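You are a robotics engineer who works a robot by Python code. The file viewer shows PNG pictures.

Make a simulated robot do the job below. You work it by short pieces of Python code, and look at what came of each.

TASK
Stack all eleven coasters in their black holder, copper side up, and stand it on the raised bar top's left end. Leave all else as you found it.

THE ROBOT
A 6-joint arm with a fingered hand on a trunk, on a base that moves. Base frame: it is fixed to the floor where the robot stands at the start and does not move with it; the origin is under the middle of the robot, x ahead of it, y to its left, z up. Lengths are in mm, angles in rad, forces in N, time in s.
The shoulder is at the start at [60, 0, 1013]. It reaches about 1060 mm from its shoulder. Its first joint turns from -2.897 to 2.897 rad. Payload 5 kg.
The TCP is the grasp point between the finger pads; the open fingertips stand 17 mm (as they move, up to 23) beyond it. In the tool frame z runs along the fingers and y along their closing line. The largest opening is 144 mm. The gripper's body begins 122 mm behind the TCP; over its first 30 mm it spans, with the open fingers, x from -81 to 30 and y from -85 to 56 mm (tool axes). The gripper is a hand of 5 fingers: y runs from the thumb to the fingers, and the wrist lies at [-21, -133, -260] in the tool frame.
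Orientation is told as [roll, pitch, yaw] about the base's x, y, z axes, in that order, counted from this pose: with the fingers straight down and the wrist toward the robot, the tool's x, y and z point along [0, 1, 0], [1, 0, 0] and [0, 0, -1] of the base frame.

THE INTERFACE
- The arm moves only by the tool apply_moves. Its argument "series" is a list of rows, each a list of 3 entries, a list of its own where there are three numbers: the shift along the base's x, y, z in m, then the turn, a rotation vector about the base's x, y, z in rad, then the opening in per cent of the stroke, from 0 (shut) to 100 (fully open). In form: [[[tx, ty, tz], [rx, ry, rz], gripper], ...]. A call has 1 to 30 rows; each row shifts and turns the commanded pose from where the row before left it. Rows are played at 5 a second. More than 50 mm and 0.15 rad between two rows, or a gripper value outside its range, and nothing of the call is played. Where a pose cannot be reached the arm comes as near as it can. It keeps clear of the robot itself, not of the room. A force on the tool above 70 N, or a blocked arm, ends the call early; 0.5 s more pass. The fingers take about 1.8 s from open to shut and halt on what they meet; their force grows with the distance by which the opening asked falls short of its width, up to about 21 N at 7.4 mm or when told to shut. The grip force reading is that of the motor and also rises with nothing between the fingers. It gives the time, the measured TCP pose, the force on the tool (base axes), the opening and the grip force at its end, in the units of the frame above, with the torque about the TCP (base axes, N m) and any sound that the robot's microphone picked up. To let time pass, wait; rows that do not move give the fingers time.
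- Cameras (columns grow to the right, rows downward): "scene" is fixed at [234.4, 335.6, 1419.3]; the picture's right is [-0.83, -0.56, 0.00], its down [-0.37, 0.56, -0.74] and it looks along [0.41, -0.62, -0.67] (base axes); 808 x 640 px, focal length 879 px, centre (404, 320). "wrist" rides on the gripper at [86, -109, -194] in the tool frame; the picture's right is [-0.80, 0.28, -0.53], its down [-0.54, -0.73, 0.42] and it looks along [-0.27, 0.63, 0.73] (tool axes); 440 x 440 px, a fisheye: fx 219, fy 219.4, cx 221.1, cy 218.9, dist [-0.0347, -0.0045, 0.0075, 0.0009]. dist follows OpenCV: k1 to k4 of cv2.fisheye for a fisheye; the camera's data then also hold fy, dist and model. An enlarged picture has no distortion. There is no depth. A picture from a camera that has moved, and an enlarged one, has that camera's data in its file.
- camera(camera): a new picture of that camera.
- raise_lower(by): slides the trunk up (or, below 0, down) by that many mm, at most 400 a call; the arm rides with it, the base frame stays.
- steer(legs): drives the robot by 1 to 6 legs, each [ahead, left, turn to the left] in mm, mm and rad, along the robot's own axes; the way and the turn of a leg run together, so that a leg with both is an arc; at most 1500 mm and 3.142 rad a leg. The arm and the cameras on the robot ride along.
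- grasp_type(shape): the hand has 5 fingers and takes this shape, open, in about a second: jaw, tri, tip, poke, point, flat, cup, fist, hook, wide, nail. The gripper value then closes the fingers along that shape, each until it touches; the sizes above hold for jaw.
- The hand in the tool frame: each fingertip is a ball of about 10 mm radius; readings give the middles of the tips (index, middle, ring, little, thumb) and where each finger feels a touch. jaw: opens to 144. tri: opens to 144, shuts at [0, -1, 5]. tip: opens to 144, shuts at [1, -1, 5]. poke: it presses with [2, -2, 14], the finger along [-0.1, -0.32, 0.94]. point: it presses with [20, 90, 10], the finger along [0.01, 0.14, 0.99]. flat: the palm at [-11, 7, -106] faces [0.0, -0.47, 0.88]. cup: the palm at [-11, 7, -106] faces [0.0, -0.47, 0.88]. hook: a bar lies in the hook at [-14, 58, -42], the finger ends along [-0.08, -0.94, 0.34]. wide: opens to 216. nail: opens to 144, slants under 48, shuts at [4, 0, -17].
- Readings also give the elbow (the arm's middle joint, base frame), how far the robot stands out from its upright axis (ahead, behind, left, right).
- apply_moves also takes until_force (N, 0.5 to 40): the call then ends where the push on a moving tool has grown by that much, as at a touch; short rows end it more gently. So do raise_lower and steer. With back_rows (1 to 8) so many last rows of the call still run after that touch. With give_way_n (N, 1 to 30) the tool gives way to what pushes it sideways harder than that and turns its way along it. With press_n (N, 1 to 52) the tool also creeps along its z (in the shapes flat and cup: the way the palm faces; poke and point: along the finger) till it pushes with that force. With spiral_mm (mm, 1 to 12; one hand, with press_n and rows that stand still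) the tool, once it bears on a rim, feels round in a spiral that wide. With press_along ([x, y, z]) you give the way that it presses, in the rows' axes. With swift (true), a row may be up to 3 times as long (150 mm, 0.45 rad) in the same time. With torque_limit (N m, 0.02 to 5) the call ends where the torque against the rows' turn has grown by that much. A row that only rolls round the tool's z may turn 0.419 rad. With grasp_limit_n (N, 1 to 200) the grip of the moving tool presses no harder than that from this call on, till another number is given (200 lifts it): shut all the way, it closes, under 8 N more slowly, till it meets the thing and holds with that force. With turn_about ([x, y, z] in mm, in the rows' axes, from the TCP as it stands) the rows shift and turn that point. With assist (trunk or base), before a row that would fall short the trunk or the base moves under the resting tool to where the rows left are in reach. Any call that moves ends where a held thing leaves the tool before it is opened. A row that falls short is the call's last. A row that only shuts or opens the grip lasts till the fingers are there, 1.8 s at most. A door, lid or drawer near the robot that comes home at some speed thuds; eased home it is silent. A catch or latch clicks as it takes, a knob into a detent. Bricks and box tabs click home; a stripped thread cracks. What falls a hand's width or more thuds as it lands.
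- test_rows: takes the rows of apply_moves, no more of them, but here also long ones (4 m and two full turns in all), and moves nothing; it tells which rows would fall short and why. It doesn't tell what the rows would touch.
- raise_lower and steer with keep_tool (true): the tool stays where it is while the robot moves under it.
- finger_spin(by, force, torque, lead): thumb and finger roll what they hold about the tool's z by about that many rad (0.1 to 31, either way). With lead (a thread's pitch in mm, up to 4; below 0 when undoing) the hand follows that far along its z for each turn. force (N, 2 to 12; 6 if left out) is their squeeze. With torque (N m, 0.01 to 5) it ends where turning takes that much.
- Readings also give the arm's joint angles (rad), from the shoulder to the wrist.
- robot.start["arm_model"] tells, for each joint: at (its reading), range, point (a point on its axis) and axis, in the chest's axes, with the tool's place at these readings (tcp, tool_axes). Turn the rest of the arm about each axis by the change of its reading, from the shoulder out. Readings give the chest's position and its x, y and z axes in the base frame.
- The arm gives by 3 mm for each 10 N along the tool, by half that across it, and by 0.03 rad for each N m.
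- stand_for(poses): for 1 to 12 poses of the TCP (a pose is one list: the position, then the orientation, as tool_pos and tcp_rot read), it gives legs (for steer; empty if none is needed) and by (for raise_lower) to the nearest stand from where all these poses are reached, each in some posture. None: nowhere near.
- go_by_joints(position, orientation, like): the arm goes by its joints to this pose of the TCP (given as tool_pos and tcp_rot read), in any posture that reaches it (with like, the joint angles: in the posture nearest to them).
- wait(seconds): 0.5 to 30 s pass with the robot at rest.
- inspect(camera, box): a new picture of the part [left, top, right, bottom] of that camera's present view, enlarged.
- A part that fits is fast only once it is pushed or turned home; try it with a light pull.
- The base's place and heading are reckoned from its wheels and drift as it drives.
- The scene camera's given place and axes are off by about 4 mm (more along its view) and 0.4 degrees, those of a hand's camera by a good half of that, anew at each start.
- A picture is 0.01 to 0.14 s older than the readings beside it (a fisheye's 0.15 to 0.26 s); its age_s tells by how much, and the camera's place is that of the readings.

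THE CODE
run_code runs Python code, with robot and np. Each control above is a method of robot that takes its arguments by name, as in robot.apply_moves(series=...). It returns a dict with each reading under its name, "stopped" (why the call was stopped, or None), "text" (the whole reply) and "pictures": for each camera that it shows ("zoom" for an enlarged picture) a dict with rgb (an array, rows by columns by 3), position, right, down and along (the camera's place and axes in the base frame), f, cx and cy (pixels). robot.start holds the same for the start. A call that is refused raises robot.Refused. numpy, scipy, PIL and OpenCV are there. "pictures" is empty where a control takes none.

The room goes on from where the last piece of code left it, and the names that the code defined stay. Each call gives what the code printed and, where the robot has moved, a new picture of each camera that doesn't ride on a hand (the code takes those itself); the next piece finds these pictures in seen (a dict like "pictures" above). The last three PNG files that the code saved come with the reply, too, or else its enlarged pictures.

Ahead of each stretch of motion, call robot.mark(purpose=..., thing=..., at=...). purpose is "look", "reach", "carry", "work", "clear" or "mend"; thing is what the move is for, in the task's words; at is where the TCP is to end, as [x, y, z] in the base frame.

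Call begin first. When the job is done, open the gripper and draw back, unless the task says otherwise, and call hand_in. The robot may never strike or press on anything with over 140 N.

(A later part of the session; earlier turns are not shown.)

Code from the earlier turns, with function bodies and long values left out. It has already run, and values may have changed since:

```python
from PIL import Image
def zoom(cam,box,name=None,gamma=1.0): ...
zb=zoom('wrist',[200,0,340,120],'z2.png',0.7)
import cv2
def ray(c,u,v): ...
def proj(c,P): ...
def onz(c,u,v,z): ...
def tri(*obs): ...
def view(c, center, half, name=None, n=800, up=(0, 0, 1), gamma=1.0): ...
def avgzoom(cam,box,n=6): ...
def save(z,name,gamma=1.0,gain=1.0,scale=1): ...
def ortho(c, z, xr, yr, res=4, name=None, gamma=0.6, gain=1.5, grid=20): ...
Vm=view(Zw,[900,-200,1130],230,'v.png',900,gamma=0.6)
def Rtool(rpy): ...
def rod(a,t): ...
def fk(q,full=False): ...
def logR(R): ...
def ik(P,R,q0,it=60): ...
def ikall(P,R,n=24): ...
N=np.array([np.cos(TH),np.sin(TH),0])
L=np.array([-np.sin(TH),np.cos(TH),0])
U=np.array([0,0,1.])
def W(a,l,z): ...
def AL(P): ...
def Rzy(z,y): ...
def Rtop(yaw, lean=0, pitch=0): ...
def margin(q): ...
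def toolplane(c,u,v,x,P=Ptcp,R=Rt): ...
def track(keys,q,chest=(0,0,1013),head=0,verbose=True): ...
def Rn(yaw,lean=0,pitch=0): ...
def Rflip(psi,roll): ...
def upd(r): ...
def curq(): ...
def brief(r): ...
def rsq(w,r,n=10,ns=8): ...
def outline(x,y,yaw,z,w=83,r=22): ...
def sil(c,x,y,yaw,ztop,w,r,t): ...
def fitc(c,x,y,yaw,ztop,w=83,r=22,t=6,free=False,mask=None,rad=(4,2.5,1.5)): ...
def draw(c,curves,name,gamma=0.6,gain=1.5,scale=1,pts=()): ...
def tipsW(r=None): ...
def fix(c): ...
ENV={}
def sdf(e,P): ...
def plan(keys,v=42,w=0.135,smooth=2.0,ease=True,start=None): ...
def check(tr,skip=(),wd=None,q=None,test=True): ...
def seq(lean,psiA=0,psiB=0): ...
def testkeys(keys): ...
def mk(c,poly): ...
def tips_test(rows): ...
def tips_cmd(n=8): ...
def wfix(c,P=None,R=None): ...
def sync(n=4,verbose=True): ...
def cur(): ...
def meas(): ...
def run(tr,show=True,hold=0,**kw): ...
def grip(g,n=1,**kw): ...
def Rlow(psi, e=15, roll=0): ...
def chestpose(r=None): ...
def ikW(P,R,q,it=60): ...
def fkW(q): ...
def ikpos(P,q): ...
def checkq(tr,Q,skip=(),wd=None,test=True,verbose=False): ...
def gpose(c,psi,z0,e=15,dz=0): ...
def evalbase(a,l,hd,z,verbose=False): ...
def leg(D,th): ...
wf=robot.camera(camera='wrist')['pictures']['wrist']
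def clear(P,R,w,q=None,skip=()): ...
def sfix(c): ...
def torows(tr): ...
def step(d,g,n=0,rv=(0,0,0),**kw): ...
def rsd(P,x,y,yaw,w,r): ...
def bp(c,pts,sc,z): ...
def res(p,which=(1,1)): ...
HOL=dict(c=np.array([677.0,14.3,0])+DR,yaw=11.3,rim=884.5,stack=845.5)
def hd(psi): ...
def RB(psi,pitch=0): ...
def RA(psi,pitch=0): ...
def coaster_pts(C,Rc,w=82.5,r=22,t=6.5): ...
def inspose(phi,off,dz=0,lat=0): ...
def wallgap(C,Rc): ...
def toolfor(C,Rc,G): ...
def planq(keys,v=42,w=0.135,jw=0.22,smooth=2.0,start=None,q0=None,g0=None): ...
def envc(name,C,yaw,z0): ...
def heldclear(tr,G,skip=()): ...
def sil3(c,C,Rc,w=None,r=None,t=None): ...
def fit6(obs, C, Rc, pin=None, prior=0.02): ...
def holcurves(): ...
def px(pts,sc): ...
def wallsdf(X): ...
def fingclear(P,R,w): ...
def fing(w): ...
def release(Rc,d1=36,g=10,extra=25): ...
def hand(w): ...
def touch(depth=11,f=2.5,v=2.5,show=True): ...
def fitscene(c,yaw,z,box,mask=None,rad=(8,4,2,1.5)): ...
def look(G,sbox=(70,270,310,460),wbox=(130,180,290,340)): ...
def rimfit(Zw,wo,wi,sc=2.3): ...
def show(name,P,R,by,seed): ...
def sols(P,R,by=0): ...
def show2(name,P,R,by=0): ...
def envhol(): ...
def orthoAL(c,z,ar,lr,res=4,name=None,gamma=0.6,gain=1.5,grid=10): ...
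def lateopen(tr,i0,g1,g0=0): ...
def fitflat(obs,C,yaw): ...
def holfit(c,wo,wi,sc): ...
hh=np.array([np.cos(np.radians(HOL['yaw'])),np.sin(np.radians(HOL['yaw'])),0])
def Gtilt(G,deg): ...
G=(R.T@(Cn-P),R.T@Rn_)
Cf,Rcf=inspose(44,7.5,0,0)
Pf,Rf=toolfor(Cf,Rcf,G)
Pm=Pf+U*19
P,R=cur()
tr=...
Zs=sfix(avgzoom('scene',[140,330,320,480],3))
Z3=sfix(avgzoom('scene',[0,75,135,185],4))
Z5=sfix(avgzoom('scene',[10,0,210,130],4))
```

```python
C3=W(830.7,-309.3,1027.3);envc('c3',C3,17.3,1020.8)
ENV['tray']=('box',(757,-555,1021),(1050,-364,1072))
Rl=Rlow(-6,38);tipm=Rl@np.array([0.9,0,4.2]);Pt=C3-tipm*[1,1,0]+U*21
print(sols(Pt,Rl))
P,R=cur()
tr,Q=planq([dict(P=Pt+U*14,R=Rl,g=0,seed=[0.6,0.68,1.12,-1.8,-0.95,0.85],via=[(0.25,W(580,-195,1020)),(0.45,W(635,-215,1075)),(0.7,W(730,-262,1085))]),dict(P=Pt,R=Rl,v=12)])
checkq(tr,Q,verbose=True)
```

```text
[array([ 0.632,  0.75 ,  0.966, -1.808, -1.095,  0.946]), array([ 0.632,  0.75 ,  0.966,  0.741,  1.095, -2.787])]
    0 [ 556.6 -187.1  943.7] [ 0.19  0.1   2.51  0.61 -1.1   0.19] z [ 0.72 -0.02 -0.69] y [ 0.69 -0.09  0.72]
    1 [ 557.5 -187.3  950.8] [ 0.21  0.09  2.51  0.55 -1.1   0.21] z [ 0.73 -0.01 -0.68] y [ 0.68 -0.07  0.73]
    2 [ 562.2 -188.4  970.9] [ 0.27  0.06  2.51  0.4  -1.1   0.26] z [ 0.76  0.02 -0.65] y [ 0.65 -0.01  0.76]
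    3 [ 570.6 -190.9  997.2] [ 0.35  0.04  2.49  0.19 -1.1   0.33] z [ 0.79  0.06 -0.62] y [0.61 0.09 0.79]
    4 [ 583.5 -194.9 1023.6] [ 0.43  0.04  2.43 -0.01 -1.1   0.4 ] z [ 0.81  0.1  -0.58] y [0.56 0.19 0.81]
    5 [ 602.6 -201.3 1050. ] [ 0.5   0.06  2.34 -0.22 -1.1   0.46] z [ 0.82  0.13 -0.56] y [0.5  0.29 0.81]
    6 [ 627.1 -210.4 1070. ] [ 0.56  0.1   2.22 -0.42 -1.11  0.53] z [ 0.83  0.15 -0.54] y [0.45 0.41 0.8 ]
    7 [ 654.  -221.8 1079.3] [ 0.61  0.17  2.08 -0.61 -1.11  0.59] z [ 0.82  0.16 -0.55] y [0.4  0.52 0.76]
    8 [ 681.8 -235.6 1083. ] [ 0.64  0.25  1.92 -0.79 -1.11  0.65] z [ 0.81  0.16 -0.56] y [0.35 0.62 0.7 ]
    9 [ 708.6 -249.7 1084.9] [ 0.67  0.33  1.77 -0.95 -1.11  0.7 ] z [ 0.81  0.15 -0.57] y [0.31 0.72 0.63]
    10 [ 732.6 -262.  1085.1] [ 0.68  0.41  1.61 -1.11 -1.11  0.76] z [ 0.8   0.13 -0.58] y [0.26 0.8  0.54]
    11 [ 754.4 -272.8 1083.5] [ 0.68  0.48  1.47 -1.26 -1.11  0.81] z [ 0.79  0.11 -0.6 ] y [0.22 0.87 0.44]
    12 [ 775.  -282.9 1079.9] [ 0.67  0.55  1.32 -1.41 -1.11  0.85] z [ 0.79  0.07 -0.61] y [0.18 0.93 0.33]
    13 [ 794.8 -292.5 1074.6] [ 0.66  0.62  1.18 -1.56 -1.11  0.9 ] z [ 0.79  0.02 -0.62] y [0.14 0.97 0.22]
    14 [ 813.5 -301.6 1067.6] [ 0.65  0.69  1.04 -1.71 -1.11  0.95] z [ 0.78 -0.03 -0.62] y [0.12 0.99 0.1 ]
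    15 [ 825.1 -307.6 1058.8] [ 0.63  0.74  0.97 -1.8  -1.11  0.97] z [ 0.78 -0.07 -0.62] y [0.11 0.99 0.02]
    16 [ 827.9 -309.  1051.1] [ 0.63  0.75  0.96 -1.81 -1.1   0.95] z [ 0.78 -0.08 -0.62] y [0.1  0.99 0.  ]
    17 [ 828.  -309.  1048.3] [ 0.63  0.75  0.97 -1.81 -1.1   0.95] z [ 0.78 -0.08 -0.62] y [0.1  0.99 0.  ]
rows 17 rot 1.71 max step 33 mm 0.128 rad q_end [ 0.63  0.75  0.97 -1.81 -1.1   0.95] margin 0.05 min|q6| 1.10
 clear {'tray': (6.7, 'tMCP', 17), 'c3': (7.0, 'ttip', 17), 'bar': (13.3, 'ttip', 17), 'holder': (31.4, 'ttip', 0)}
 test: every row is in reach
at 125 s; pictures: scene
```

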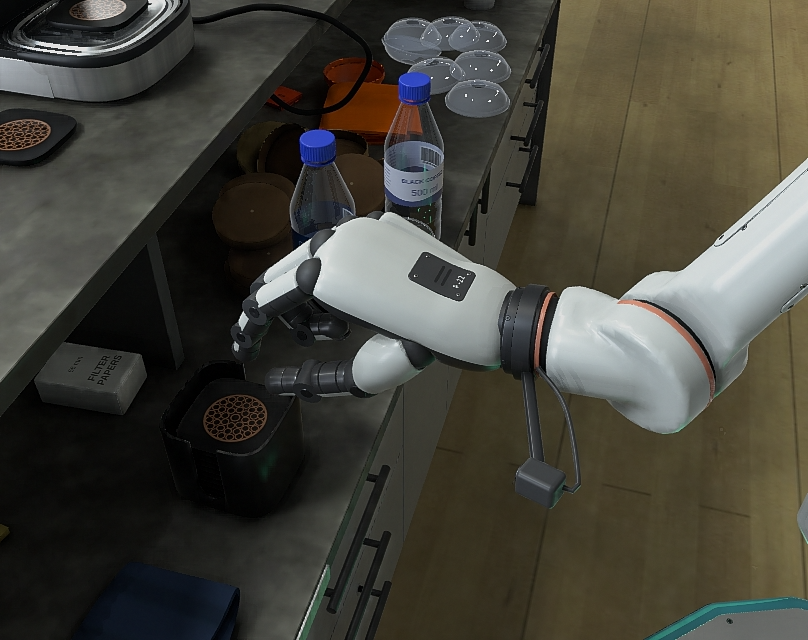

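```python
cand=[]
for k,v in list(globals().items()):
    if isinstance(v,dict) and 'rgb' in v and 'position' in v:
        try:
            q=proj(v,W(800,-400,1200))[0];d=np.dot(W(800,-400,1200)-v['position'],v['along'])
            if d>0 and 0<q[0]<v['rgb'].shape[1] and 0<q[1]<v['rgb'].shape[0]: print(k,v['rgb'].shape,AL(v['position']),q.round(0),round(v['f']))
        except Exception as e: pass
c=wfix(robot.camera(camera='wrist')['pictures']['wrist']);print(proj(c,W(800,-400,1200)));save(c,'z1.png',0.7,1.3,2)
```

```text
zb (440, 440, 3) [ 196.8 -313.4 1159.4] [100. 109.] 191
W0 (440, 440, 3) [ 196.8 -313.4 1159.4] [269.   8.] 219
V (1000, 1000, 3) [ 196.8 -313.4 1159.4] [742. 367.] 525
Vm (900, 900, 3) [ 196.8 -313.4 1159.4] [335. 311.] 1215
wf (440, 440, 3) [ 352.5   -6.2 1074.1] [418.  94.] 219
[[315.775 171.862]]
at 125 s; pictures: z1.png
```

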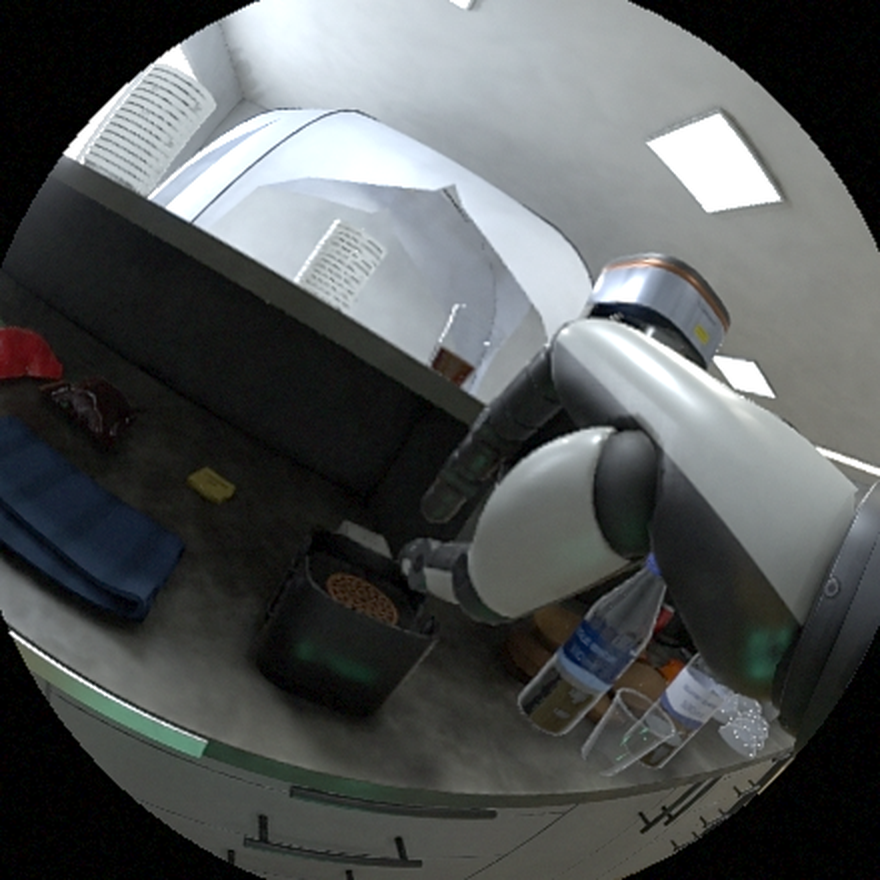

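```python
def frontAL(c,a,lr,zr,res=3,name=None,gamma=0.6,gain=1.5,grid=20):
    z_=np.arange(zr[1],zr[0],-1/res);l_=np.arange(lr[1],lr[0],-1/res);Lg,Zg=np.meshgrid(l_,z_)
    X=a*N+Lg.ravel()[:,None]*L+Zg.ravel()[:,None]*U
    q=proj(c,X).astype(np.float32)
    im=cv2.remap(c['rgb'].astype(np.float32),q[:,0].reshape(Zg.shape),q[:,1].reshape(Zg.shape),cv2.INTER_CUBIC)
    im=(255*np.clip(gain*im/255,0,1)**gamma).astype(np.uint8).copy();ov=im.copy()
    for x in range(int(np.ceil(zr[0]/grid)*grid),int(zr[1]),grid):
        v=int((zr[1]-x)*res);cv2.line(ov,(0,v),(im.shape[1],v),(0,255,255),1)
        for o in (im,ov):cv2.putText(o,str(x),(2,v-2),0,0.4,(255,0,0),1)
    for y in range(int(np.ceil(lr[0]/grid)*grid),int(lr[1]),grid):
        u=int((lr[1]-y)*res);cv2.line(ov,(u,0),(u,im.shape[0]),(0,255,255),1)
        for o in (im,ov):cv2.putText(o,str(y),(u+2,12),0,0.35,(255,0,0),1)
    im=cv2.addWeighted(im,0.8,ov,0.2,0)
    if name: Image.fromarray(im).save(name)
frontAL(zb,835,(-680,-260),(1000,1320),2.6,'z1.png',0.7,1.3)
frontAL(wf,835,(-680,-260),(1000,1320),2.6,'z2.png',0.7,1.3)
save(Vm,'z3.png',0.8,1.2)
```

```text
at 125 s; pictures: z1.png, z2.png, z3.png
```

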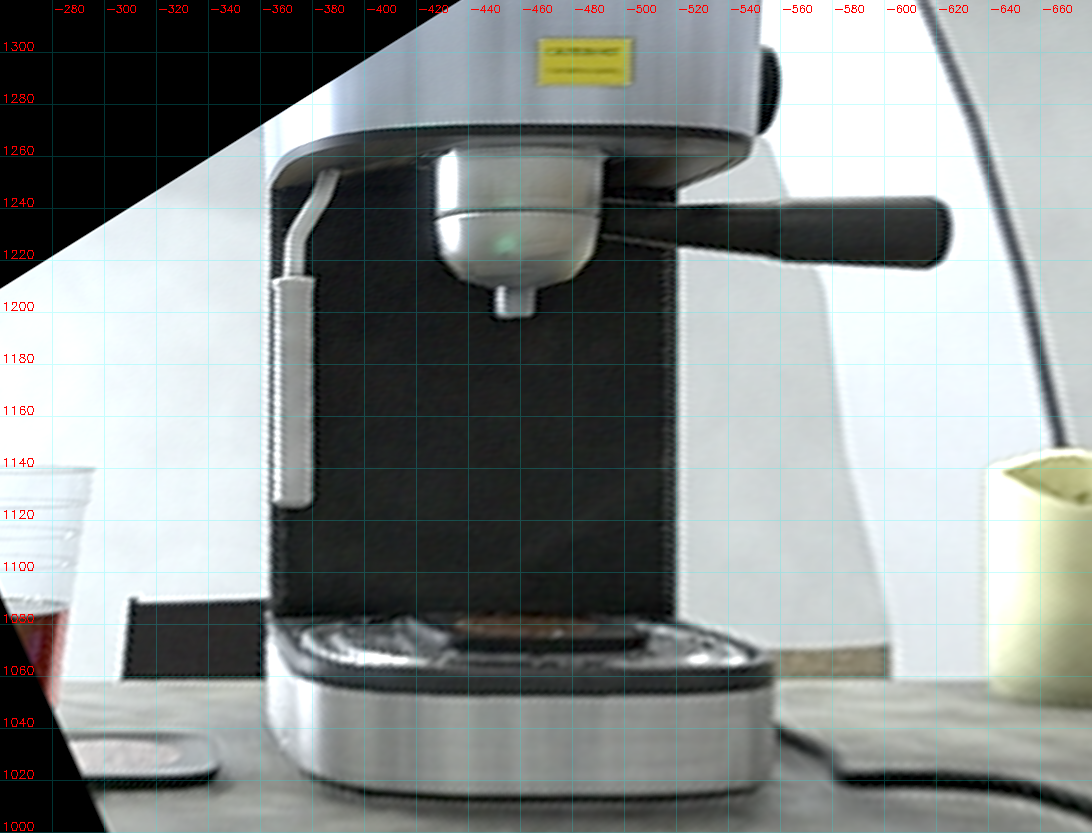

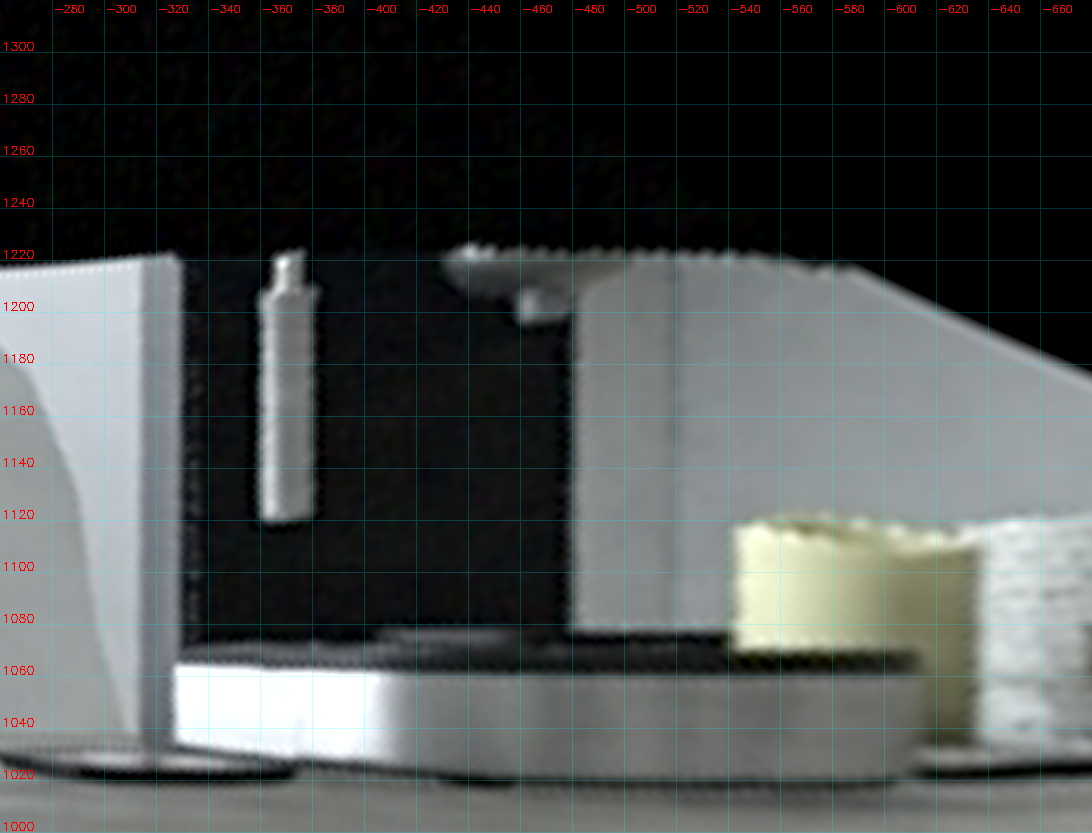

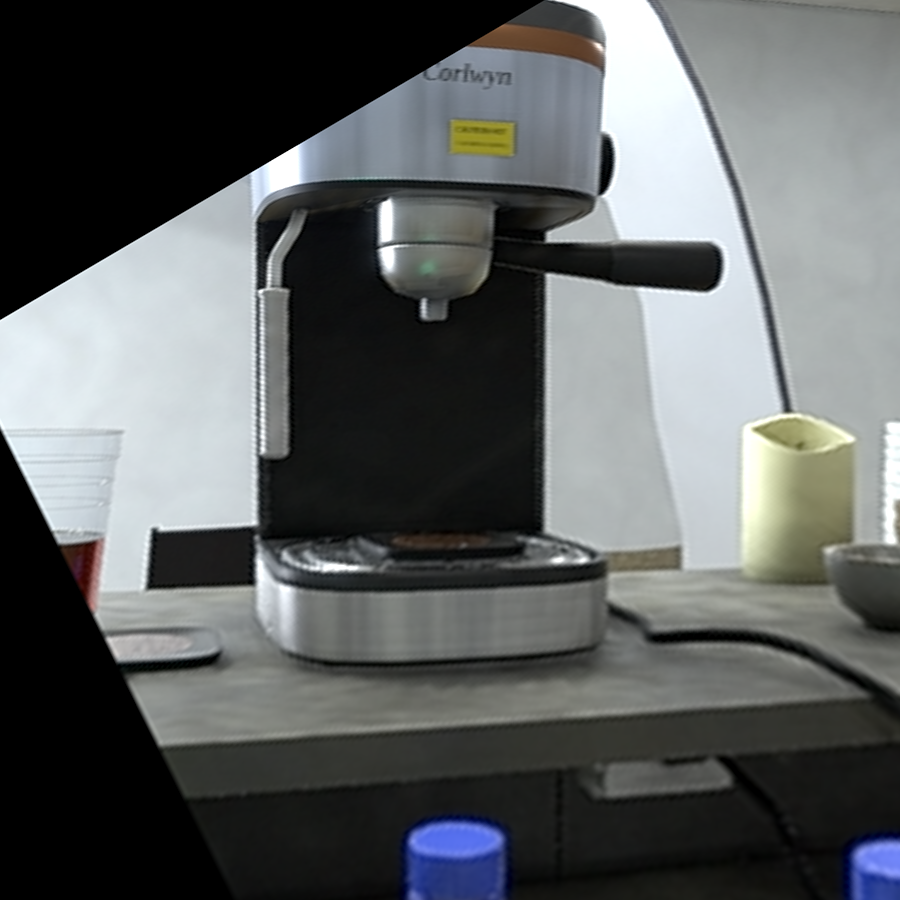

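```python
ENV['wand']=('cyl',(835,-372),10,1118,1260);ENV['group']=('cyl',(822,-455),34,1205,1260);ENV['spout']=('cyl',(822,-455),10,1193,1260)
ENV['pf']=('box',(740,-630,1212),(840,-480,1248));ENV['mhead']=('box',(760,-550,1250),(1060,-365,1400))
Rl=Rlow(-10,38);tipm=Rl@np.array([0.9,0,4.2]);Pt=C3-tipm*[1,1,0]+U*21
tr,Q=planq([dict(P=Pt+U*14,R=Rl,g=0,seed=[0.6,0.68,1.12,-1.8,-0.95,0.85],via=[(0.25,W(580,-195,1020)),(0.45,W(635,-213,1075)),(0.7,W(730,-256,1085))]),dict(P=Pt,R=Rl,v=12)])
checkq(tr,Q)
robot.mark(purpose='reach',thing='coaster',at=(Pt-U*7).round(0).tolist())
r=run(tr,show=False);print(r['stopped'],r['tool_pos'],r['joint angles'])
r=touch(13,2.5)
Z4=wfix(avgzoom('wrist',[150,195,260,305],4));orthoAL(Z4,1027,(770,900),(-375,-245),6,'z2.png',0.7,1.3)
c=wfix(robot.camera(camera='wrist')['pictures']['wrist']);save(c,'z1.png',0.7,1.3,2);cw3=c
```

```text
rows 16 rot 1.68 max step 35 mm 0.135 rad q_end [ 0.61  0.71  1.04 -1.84 -0.99  0.94] margin 0.05 min|q6| 0.99
 clear {'c3': (7.0, 'ttip', 16), 'tray': (10.5, 'tMCP', 16), 'bar': (13.3, 'ttip', 16), 'holder': (31.4, 'ttip', 0)}
 test: every row is in reach
None [883.8, -49.8, 1048.7] [0.613, 0.709, 0.0, 1.03, -1.848, -0.99, 0.948]
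sync: cmd [ 882.4  -48.4 1042.4] was off by [-0.   0.2  7. ] reading [883.1, -47.9, 1042.5] tips [[2.0, 7.1, 6.1], [-0.1, -8.0, 3.9]]
touch: True cmd [ 882.4  -48.4 1042.4] meas [883.1, -47.9, 1042.5] F [0.3, -0.4, 1.6] None [1.3, 7.0, 5.6] [-0.1, -7.7, 4.0]
at 131 s; pictures: scene, z2.png, z1.png
```

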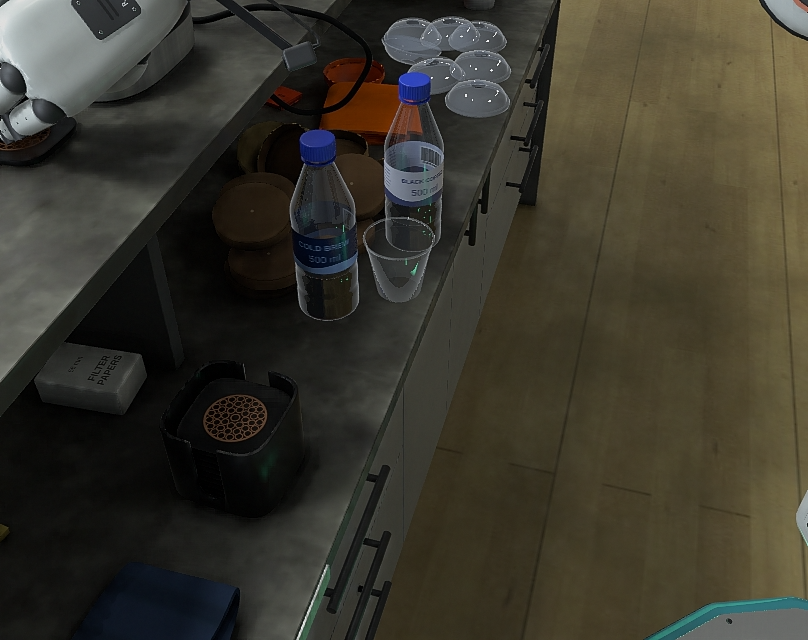

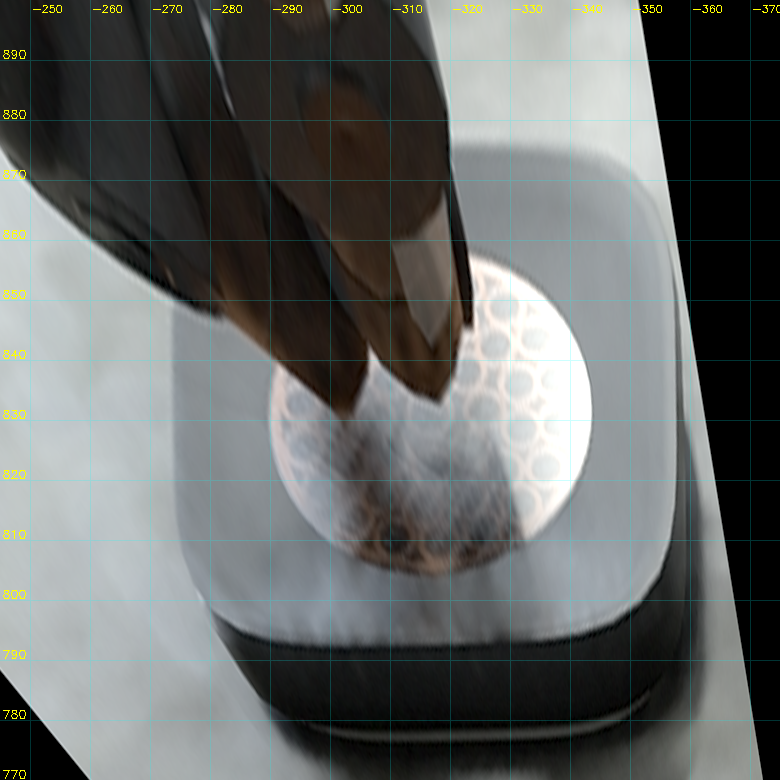

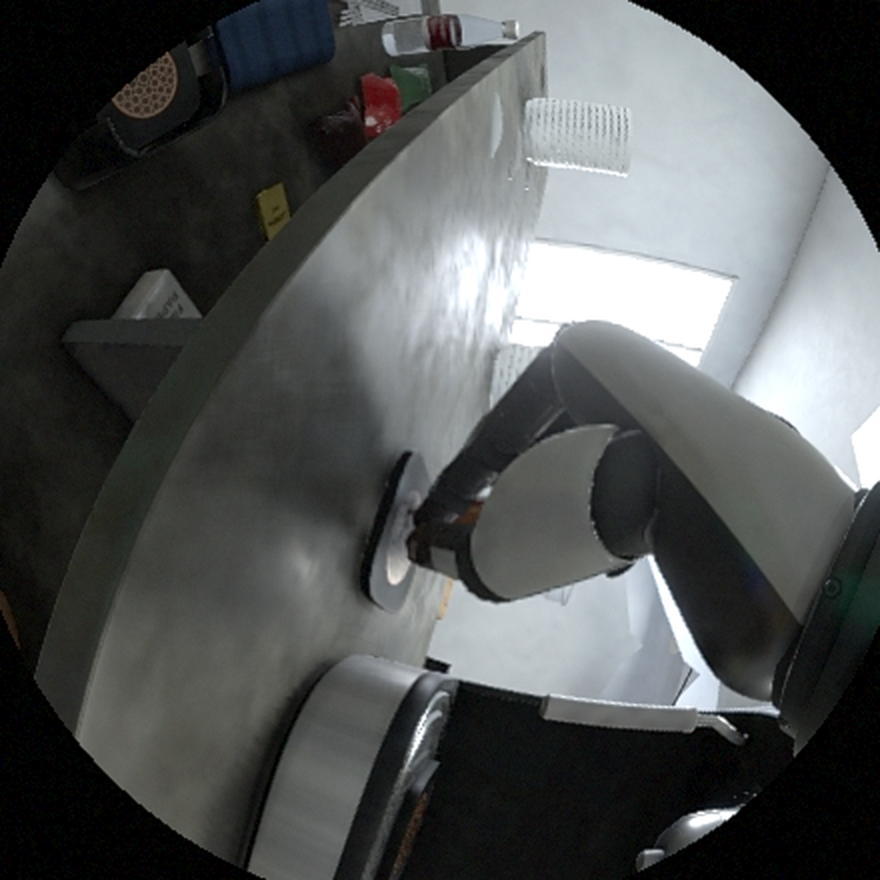

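```python
Zt=wfix(avgzoom('wrist',[140,320,260,440],6))
Zt3=Zt
print(AL(Zt['position']))
frontAL(Zt,800,(-520,-360),(1030,1110),7,'z1.png',0.55,1.8,grid=10)
save(Zt,'z2.png',0.55,1.8,2)
```

```text
[ 606.4 -380.8 1093.7]
at 131 s; pictures: z1.png, z2.png
```

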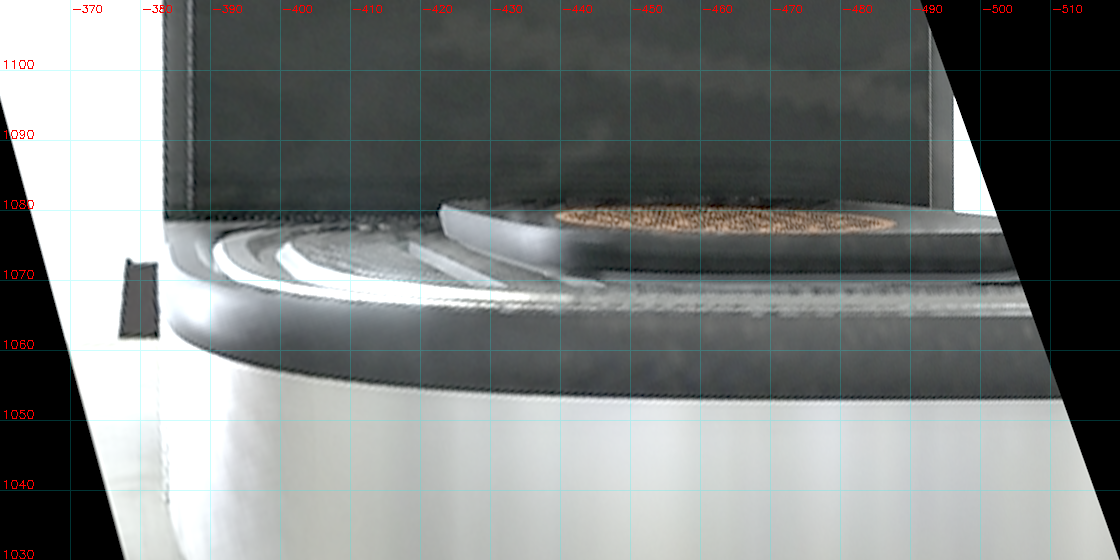

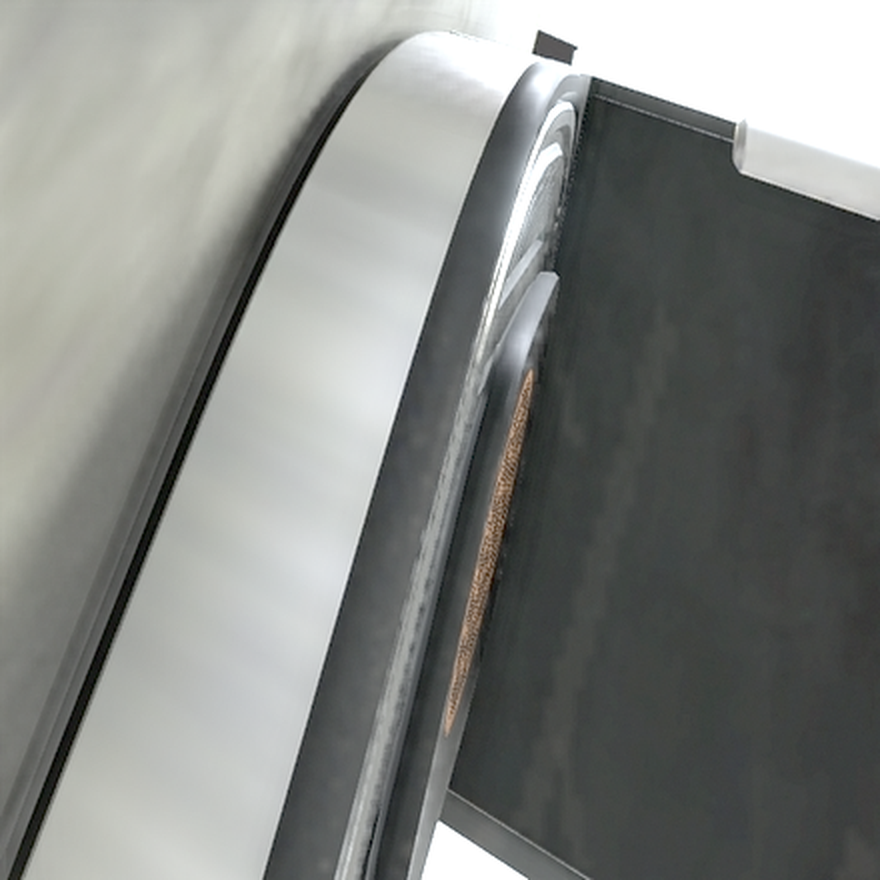

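```python
P,R=cur();Pe=W(685,-228,P[2])
robot.mark(purpose='work',thing='coaster',at=Pe.round(0).tolist())
tr=plan([(Pe,R,0,16)],smooth=3)
tr=[tr[0],tr[0]]+tr
print(robot.test_rows(series=torows(tr))['text'].split('\n')[0])
r=run(tr,hold=2,press_n=4,press_along=[0,0,-1])
sync(2)
Zs=sfix(avgzoom('scene',[60,150,210,290],4));Z4=wfix(avgzoom('wrist',[150,195,260,305],4))
orthoAL(Zs,1027,(620,750),(-295,-165),6,'z1.png',0.55,1.8)
orthoAL(Z4,1027,(620,750),(-295,-165),6,'z2.png',0.7,1.3)
```

```text
every row is in reach
  stopped None
  clock 134.4
  tool_pos [722.1, -13.9, 1041.8]
  tcp_rot [-0.909, -0.002, 1.696]
  contact_force [0.5, -0.4, 3.3]
  ft_torque [0.05, -0.05, -0.04]
  width 0.0
  finger_force 14.6
  fingertips [[1.3, 7.0, 5.6], [-11.4, -2.8, -83.2], [-34.9, -5.8, -92.6], [-53.0, -7.2, -99.0], [-0.1, -7.7, 4.0]]
  joint angles [0.525, 0.241, 0.0, 1.74, -1.682, -0.775, 0.613]
  chest position [-10.1, -283.1, 1013.6]
  mean force [0.99, -0.21, 3.92]
  joints allow a turn about the tool's z of [3.665, -1.571]
  AL [ 685.3 -228.  1041.8]
  meas-cmd [ 0.3  0.1 -0.5] [ 0.002 -0.001 -0.002]
sync: cmd [ 722.2  -14.1 1040.8] was off by [ 0.4 -0.1 -1.5] reading [722.1, -13.9, 1041.8] tips [[1.9, 6.7, 6.2], [-0.2, -7.9, 4.0]]
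at 134 s; pictures: scene, z1.png, z2.png
```

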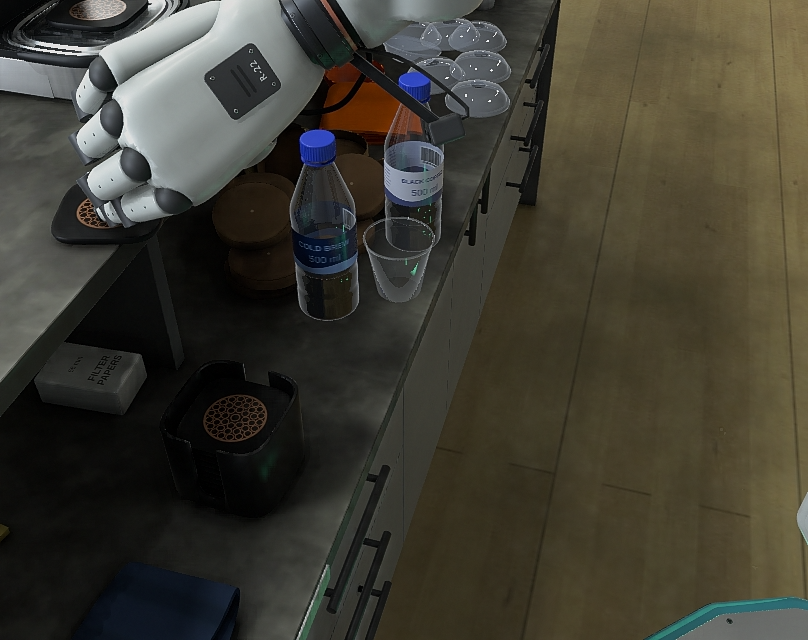

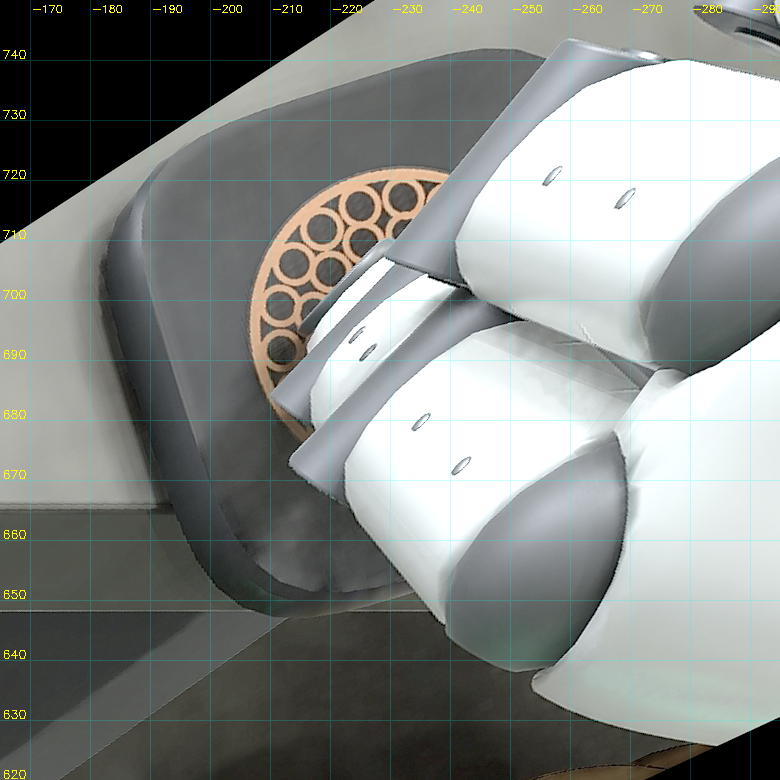

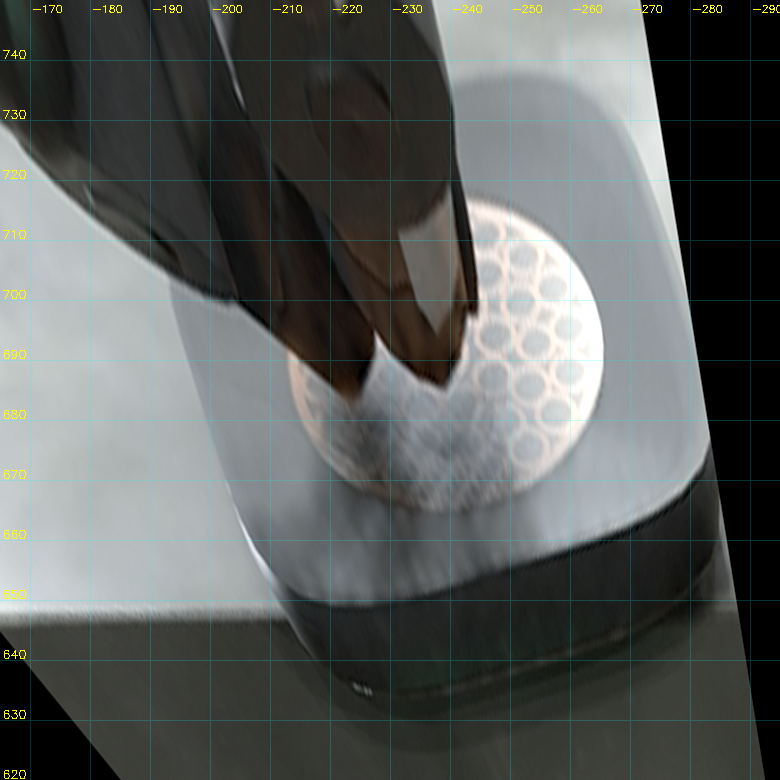

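```python
P,R=cur();D=-12*N
robot.mark(purpose='work',thing='coaster',at=(P+D).round(0).tolist())
r=run(plan([(P+D+U*0.2,R,0,6)]),hold=2)
Zs=sfix(avgzoom('scene',[60,150,210,290],4));Z4=wfix(avgzoom('wrist',[150,195,260,305],4))
orthoAL(Zs,1027,(620,750),(-295,-165),6,'z1.png',0.55,1.8)
orthoAL(Z4,1027,(620,750),(-295,-165),6,'z2.png',0.7,1.3)
```

```text
stopped None
  clock 135.7
  tool_pos [709.8, -16.5, 1041.6]
  tcp_rot [-0.909, -0.003, 1.698]
  contact_force [0.2, 0.7, 2.6]
  ft_torque [0.09, -0.03, -0.03]
  width 0.0
  finger_force 13.8
  fingertips [[1.3, 7.0, 5.6], [-11.4, -2.8, -83.2], [-34.9, -5.8, -92.6], [-53.0, -7.2, -99.0], [-0.1, -7.7, 4.0]]
  joint angles [0.529, 0.209, 0.0, 1.782, -1.67, -0.775, 0.595]
  chest position [-10.2, -283.0, 1013.5]
  mean force [1.02, -0.13, 4.29]
  joints allow a turn about the tool's z of [3.665, -1.571]
  AL [ 672.8 -226.8 1041.6]
  meas-cmd [-0.9  1.2  0.6] [ 0.003 -0.001 -0.   ]
at 136 s; pictures: scene, z1.png, z2.png
```

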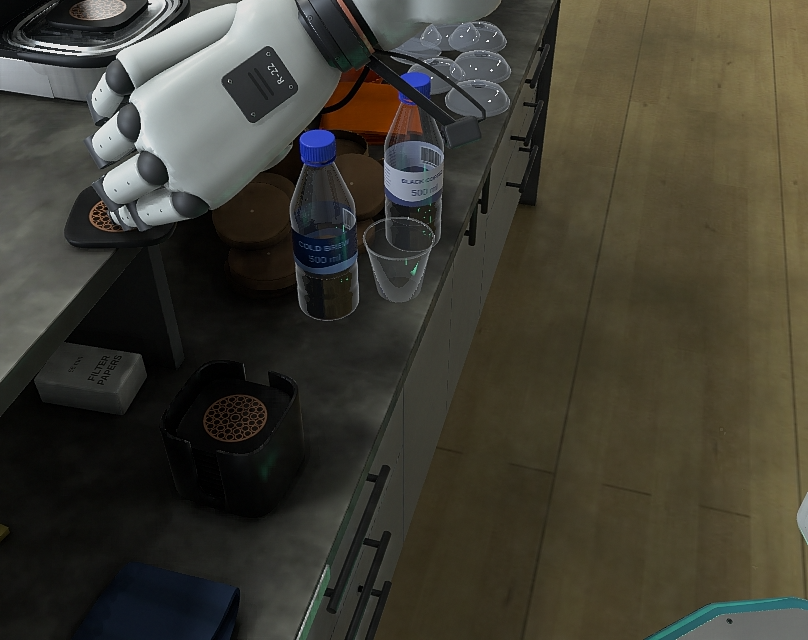

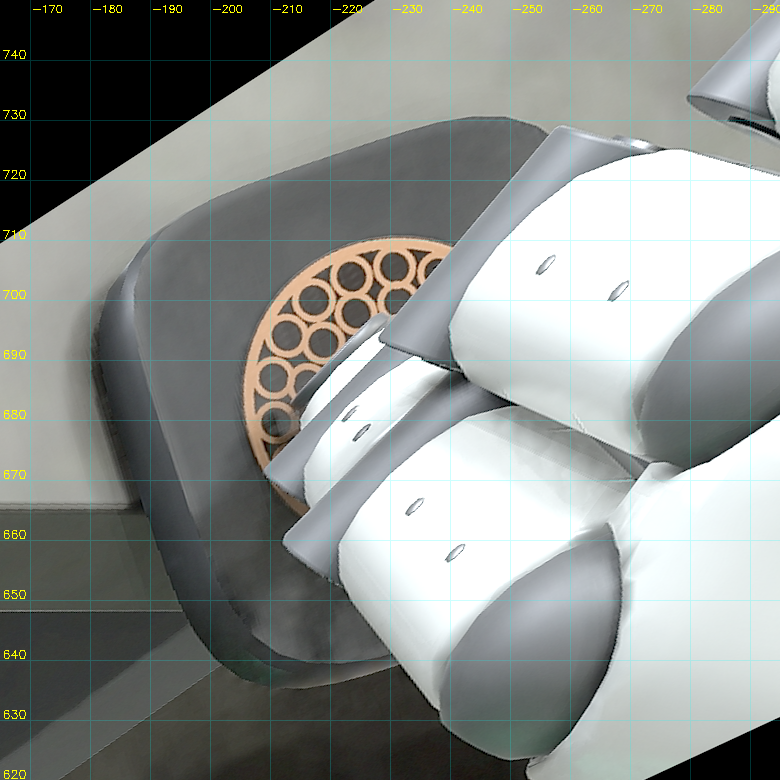

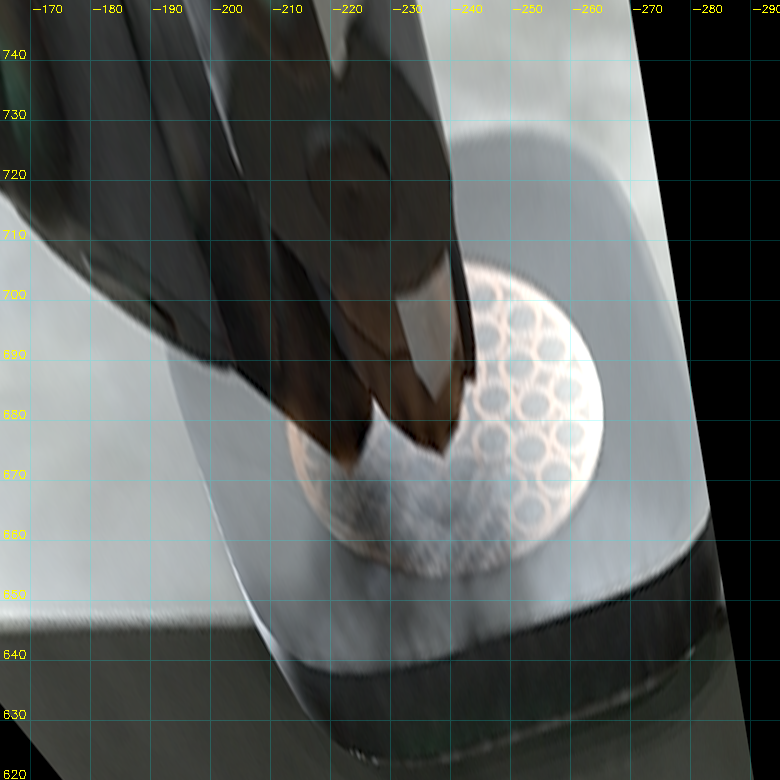

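```python
Cc=W(685.7,-234,1023.5);yw=17.3+18
envc('c3',Cc,yw,1020.5)
P,R=cur()
Ra=RA(14,13);Ppre=W(619,-252.5,1028)
print(sols(Ppre,Ra))
tr,Q=planq([dict(P=P+U*12,R=R,g=0,v=12),dict(P=Ppre,R=Ra,g=22,seed=[0.6,0.4,2.25,0.2,-2.0,0.7],via=[(0.3,W(646,-234,1067)),(0.6,W(614,-246,1059)),(0.85,W(609,-253,1036))])])
tr=lateopen(tr,len(tr)//2,22)
checkq(tr,Q)
cl=[clear(P,R,max(5,g*1.44),q)['c3'][0] for (P,R,g),q in zip(tr,Q)];print(cl)
if min(cl[3:])>10 and min(min(clear(P,R,max(5,g*1.44),q)[k][0] for k in ('bottle1','bottle1n','bottle2','cup','holder')) for (P,R,g),q in zip(tr,Q))>20:
    robot.mark(purpose='reach',thing='coaster',at=Ppre.round(0).tolist())
    r=run(tr,hold=2)
    P,R=cur();tips=[(P+R@np.array(r['fingertips'][i]),9) for i in (0,4)]
    Zs=sfix(avgzoom('scene',[50,160,240,310],4));Zw=wfix(avgzoom('wrist',[160,215,260,315],4))
    cv=[coaster_pts(Cc,rod(U,np.radians(yw)))]
    draw(Zs,cv,'z1.png',0.6,1.6,1.3,pts=tips);draw(Zw,cv,'z2.png',0.7,1.4,2,pts=tips)
```

```text
[array([ 0.615,  0.461,  2.25 ,  0.197, -1.959,  0.838]), array([0.615, 0.461, 2.25 , 2.058, 1.958, 2.699])]
rows 15 rot 1.53 max step 10 mm 0.135 rad q_end [ 0.61  0.46  2.25  0.2  -1.96  0.84] margin 0.31 min|q6| 0.78
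 clear {'c3': (0.0, 'ttip', 0), 'bar': (6.0, 'ttip', 0)}
 test: every row is in reach
[0.0, 2.8, 9.6, 14.5, 17.3, 18.6, 18.5, 17.9, 19.3, 22.6, 25.1, 26.4, 28.4, 27.4, 21.7, 19.5]
  stopped None
  clock 139.5
  tool_pos [665.5, -57.1, 1027.2]
  tcp_rot [0.004, -1.343, 0.539]
  contact_force [-0.5, 0.2, -0.9]
  ft_torque [0.0, -0.01, 0.0]
  width 29.1
  finger_force 0.1
  fingertips [[-0.8, 25.6, 6.3], [-12.2, -5.1, -66.7], [-35.2, -9.7, -78.7], [-51.9, -11.3, -88.5], [0.3, -26.0, 4.0]]
  joint angles [0.613, 0.452, 0.0, 2.26, 0.199, -1.957, 0.836]
  chest position [-10.0, -283.1, 1013.6]
  mean force [0.09, 0.05, -0.11]
  joints allow a turn about the tool's z of [2.443, -3.316]
  AL [ 618.4 -252.4 1027.2]
  meas-cmd [-0.6 -0.1 -0.8] [ 0.     0.001 -0.003]
at 140 s; pictures: scene, z1.png, z2.png
```

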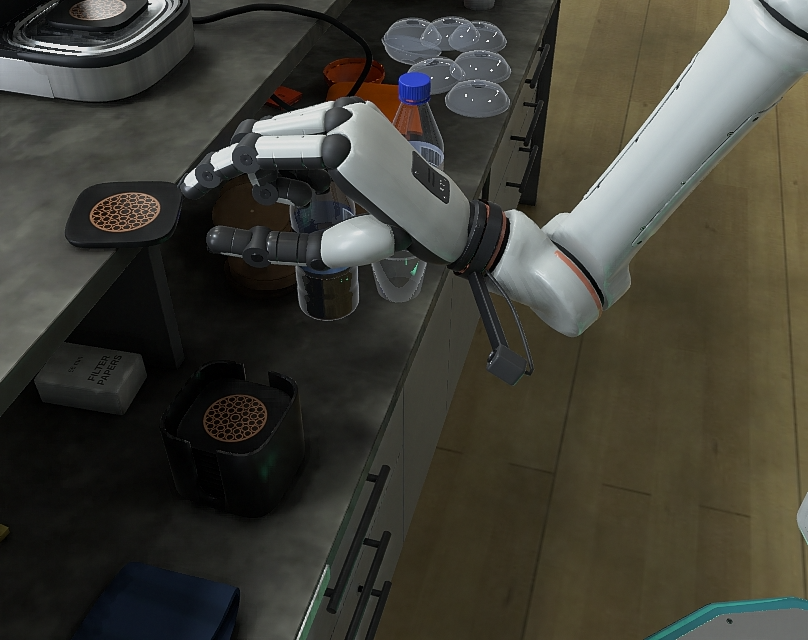

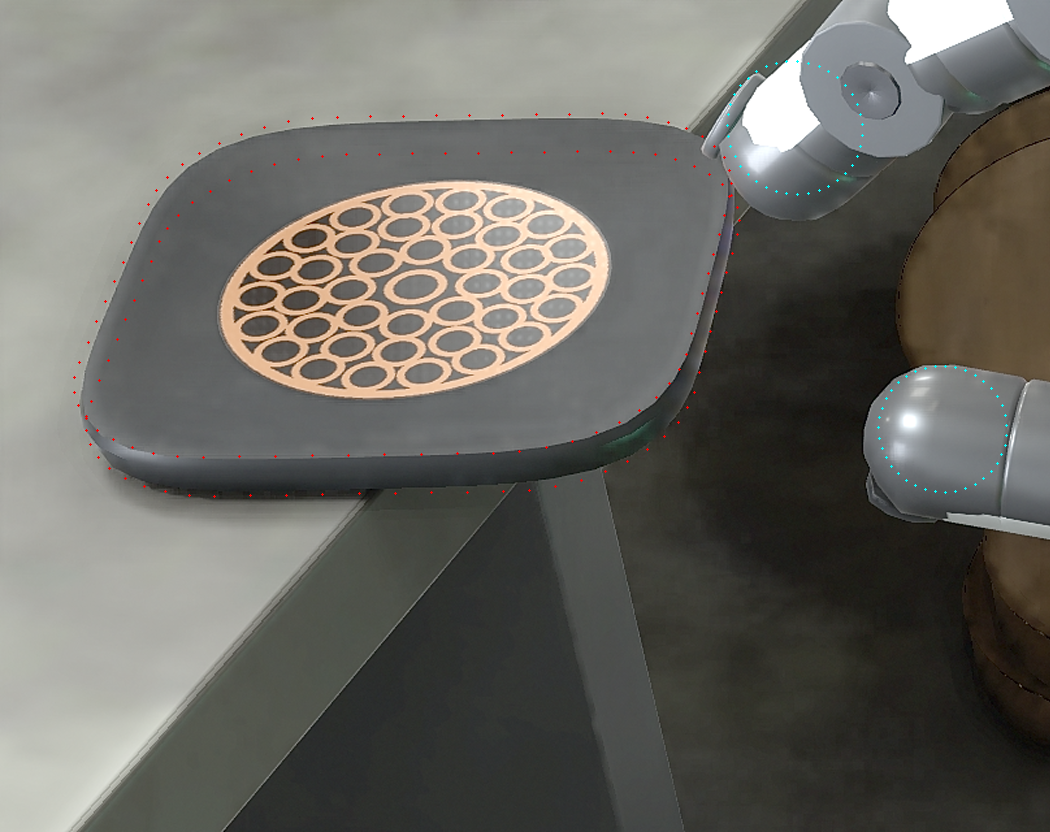

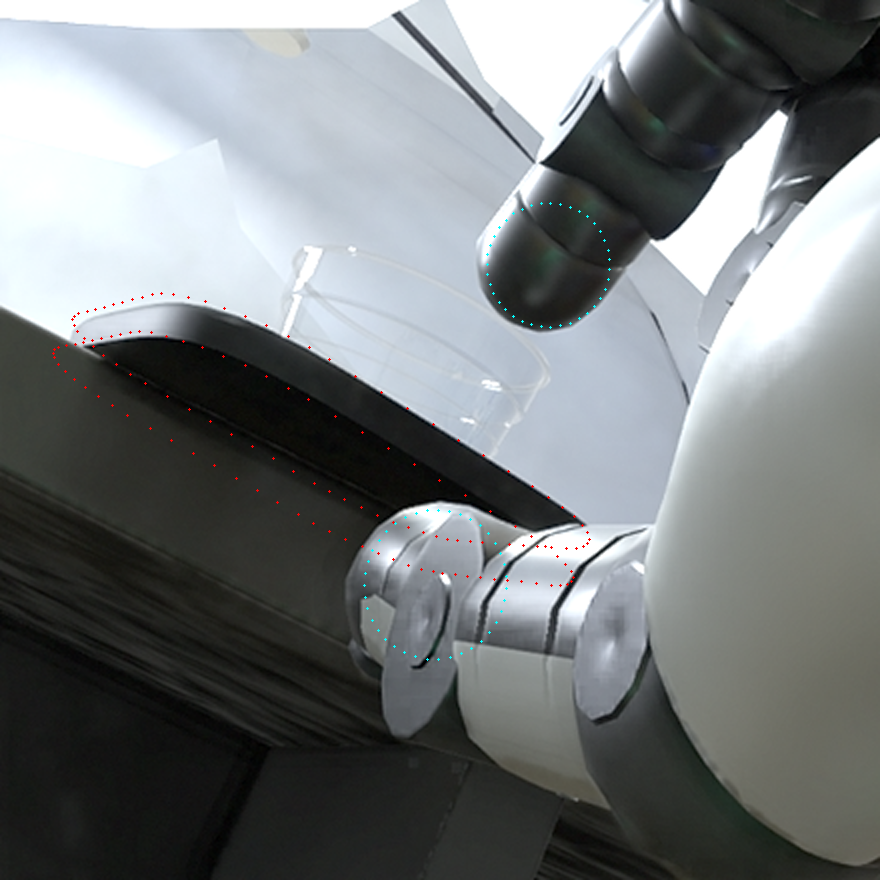

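```python
Pg=W(657,-244,1025.0)
robot.mark(purpose='reach',thing='coaster',at=Pg.round(0).tolist())
r=run(plan([(W(633,-249.5,1025.6),Ra,22,14),(Pg,Ra,15,10)]),show=False)
r=grip(0,1,grasp_limit_n=14);brief(r)
Rc_=rod(U,np.radians(yw));P,R=cur();G3=(R.T@(Cc-P),R.T@Rc_);print(G3)
Zs=sfix(avgzoom('scene',[50,160,240,310],4));draw(Zs,[coaster_pts(Cc,Rc_)],'z1.png',0.6,1.6,1.3)
Gx=Gtilt(G3,13);Gx=(Gx[0]+[3,0,-2],Gx[1])
for phi in (35,40,45,50):
    C_,R_=inspose(phi,7,0);Pp,Rp=toolfor(C_,R_,Gx);q,ok=ikW(Pp,Rp,curq());q2,ok2=ikW(Pp-36*R_[:,0],Rp,curq())
    print('  ',phi,AL(Pp),fingclear(Pp,Rp,6),fingclear(Pp,Rp,15),'wall %.1f'%wallgap(C_,R_),q.round(2),ok,q2[2].round(2),ok2)
```

```text
stopped None
  clock 142.5
  tool_pos [700.2, -38.6, 1024.9]
  tcp_rot [0.008, -1.344, 0.538]
  contact_force [0.4, 0.1, 0.7]
  ft_torque [0.07, -0.07, 0.01]
  width 4.7
  finger_force 14.3
  fingertips [[2.1, 10.3, 5.1], [-12.4, -4.8, -75.2], [-35.7, -9.8, -87.2], [-50.9, -10.1, -94.6], [-0.1, -12.5, 4.3]]
  joint angles [0.572, 0.518, 0.0, 2.147, 0.201, -1.888, 0.806]
  chest position [-10.0, -283.0, 1013.6]
  mean force [0.08, -0.06, 0.33]
  touch [[1.8, 4.3, 7.2], None, None, None, [0.0, -4.6, 1.9]]
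  joints allow a turn about the tool's z of [2.443, -3.316]
  AL [ 657.  -245.1 1024.9]
(array([ 2.76 ,  5.347, 29.828]), array([[ 0.07 ,  0.998, -0.   ],
       [ 0.224, -0.016,  0.974],
       [ 0.972, -0.068, -0.225]]))
   35 [ 575.2 -187.6  910. ] [3.8, 40.0] [0.9, 44.4] wall 2.8 [ 0.16  0.38  2.45  0.8  -1.56  0.32] True 2.54 True
   40 [ 579.2 -187.8  914.7] [11.0, 45.9] [8.1, 48.5] wall 2.8 [ 0.16  0.29  2.44  0.73 -1.34  0.19] True 2.52 True
   45 [ 583.6 -188.1  919. ] [18.2, 48.4] [15.3, 48.9] wall 2.4 [ 0.17  0.23  2.41  0.68 -1.12  0.07] True 2.48 True
   50 [ 588.3 -188.3  922.9] [25.4, 47.4] [22.5, 47.5] wall 1.8 [ 0.18  0.18  2.37  0.66 -0.92 -0.05] True 2.43 True
at 143 s; pictures: scene, z1.png
```

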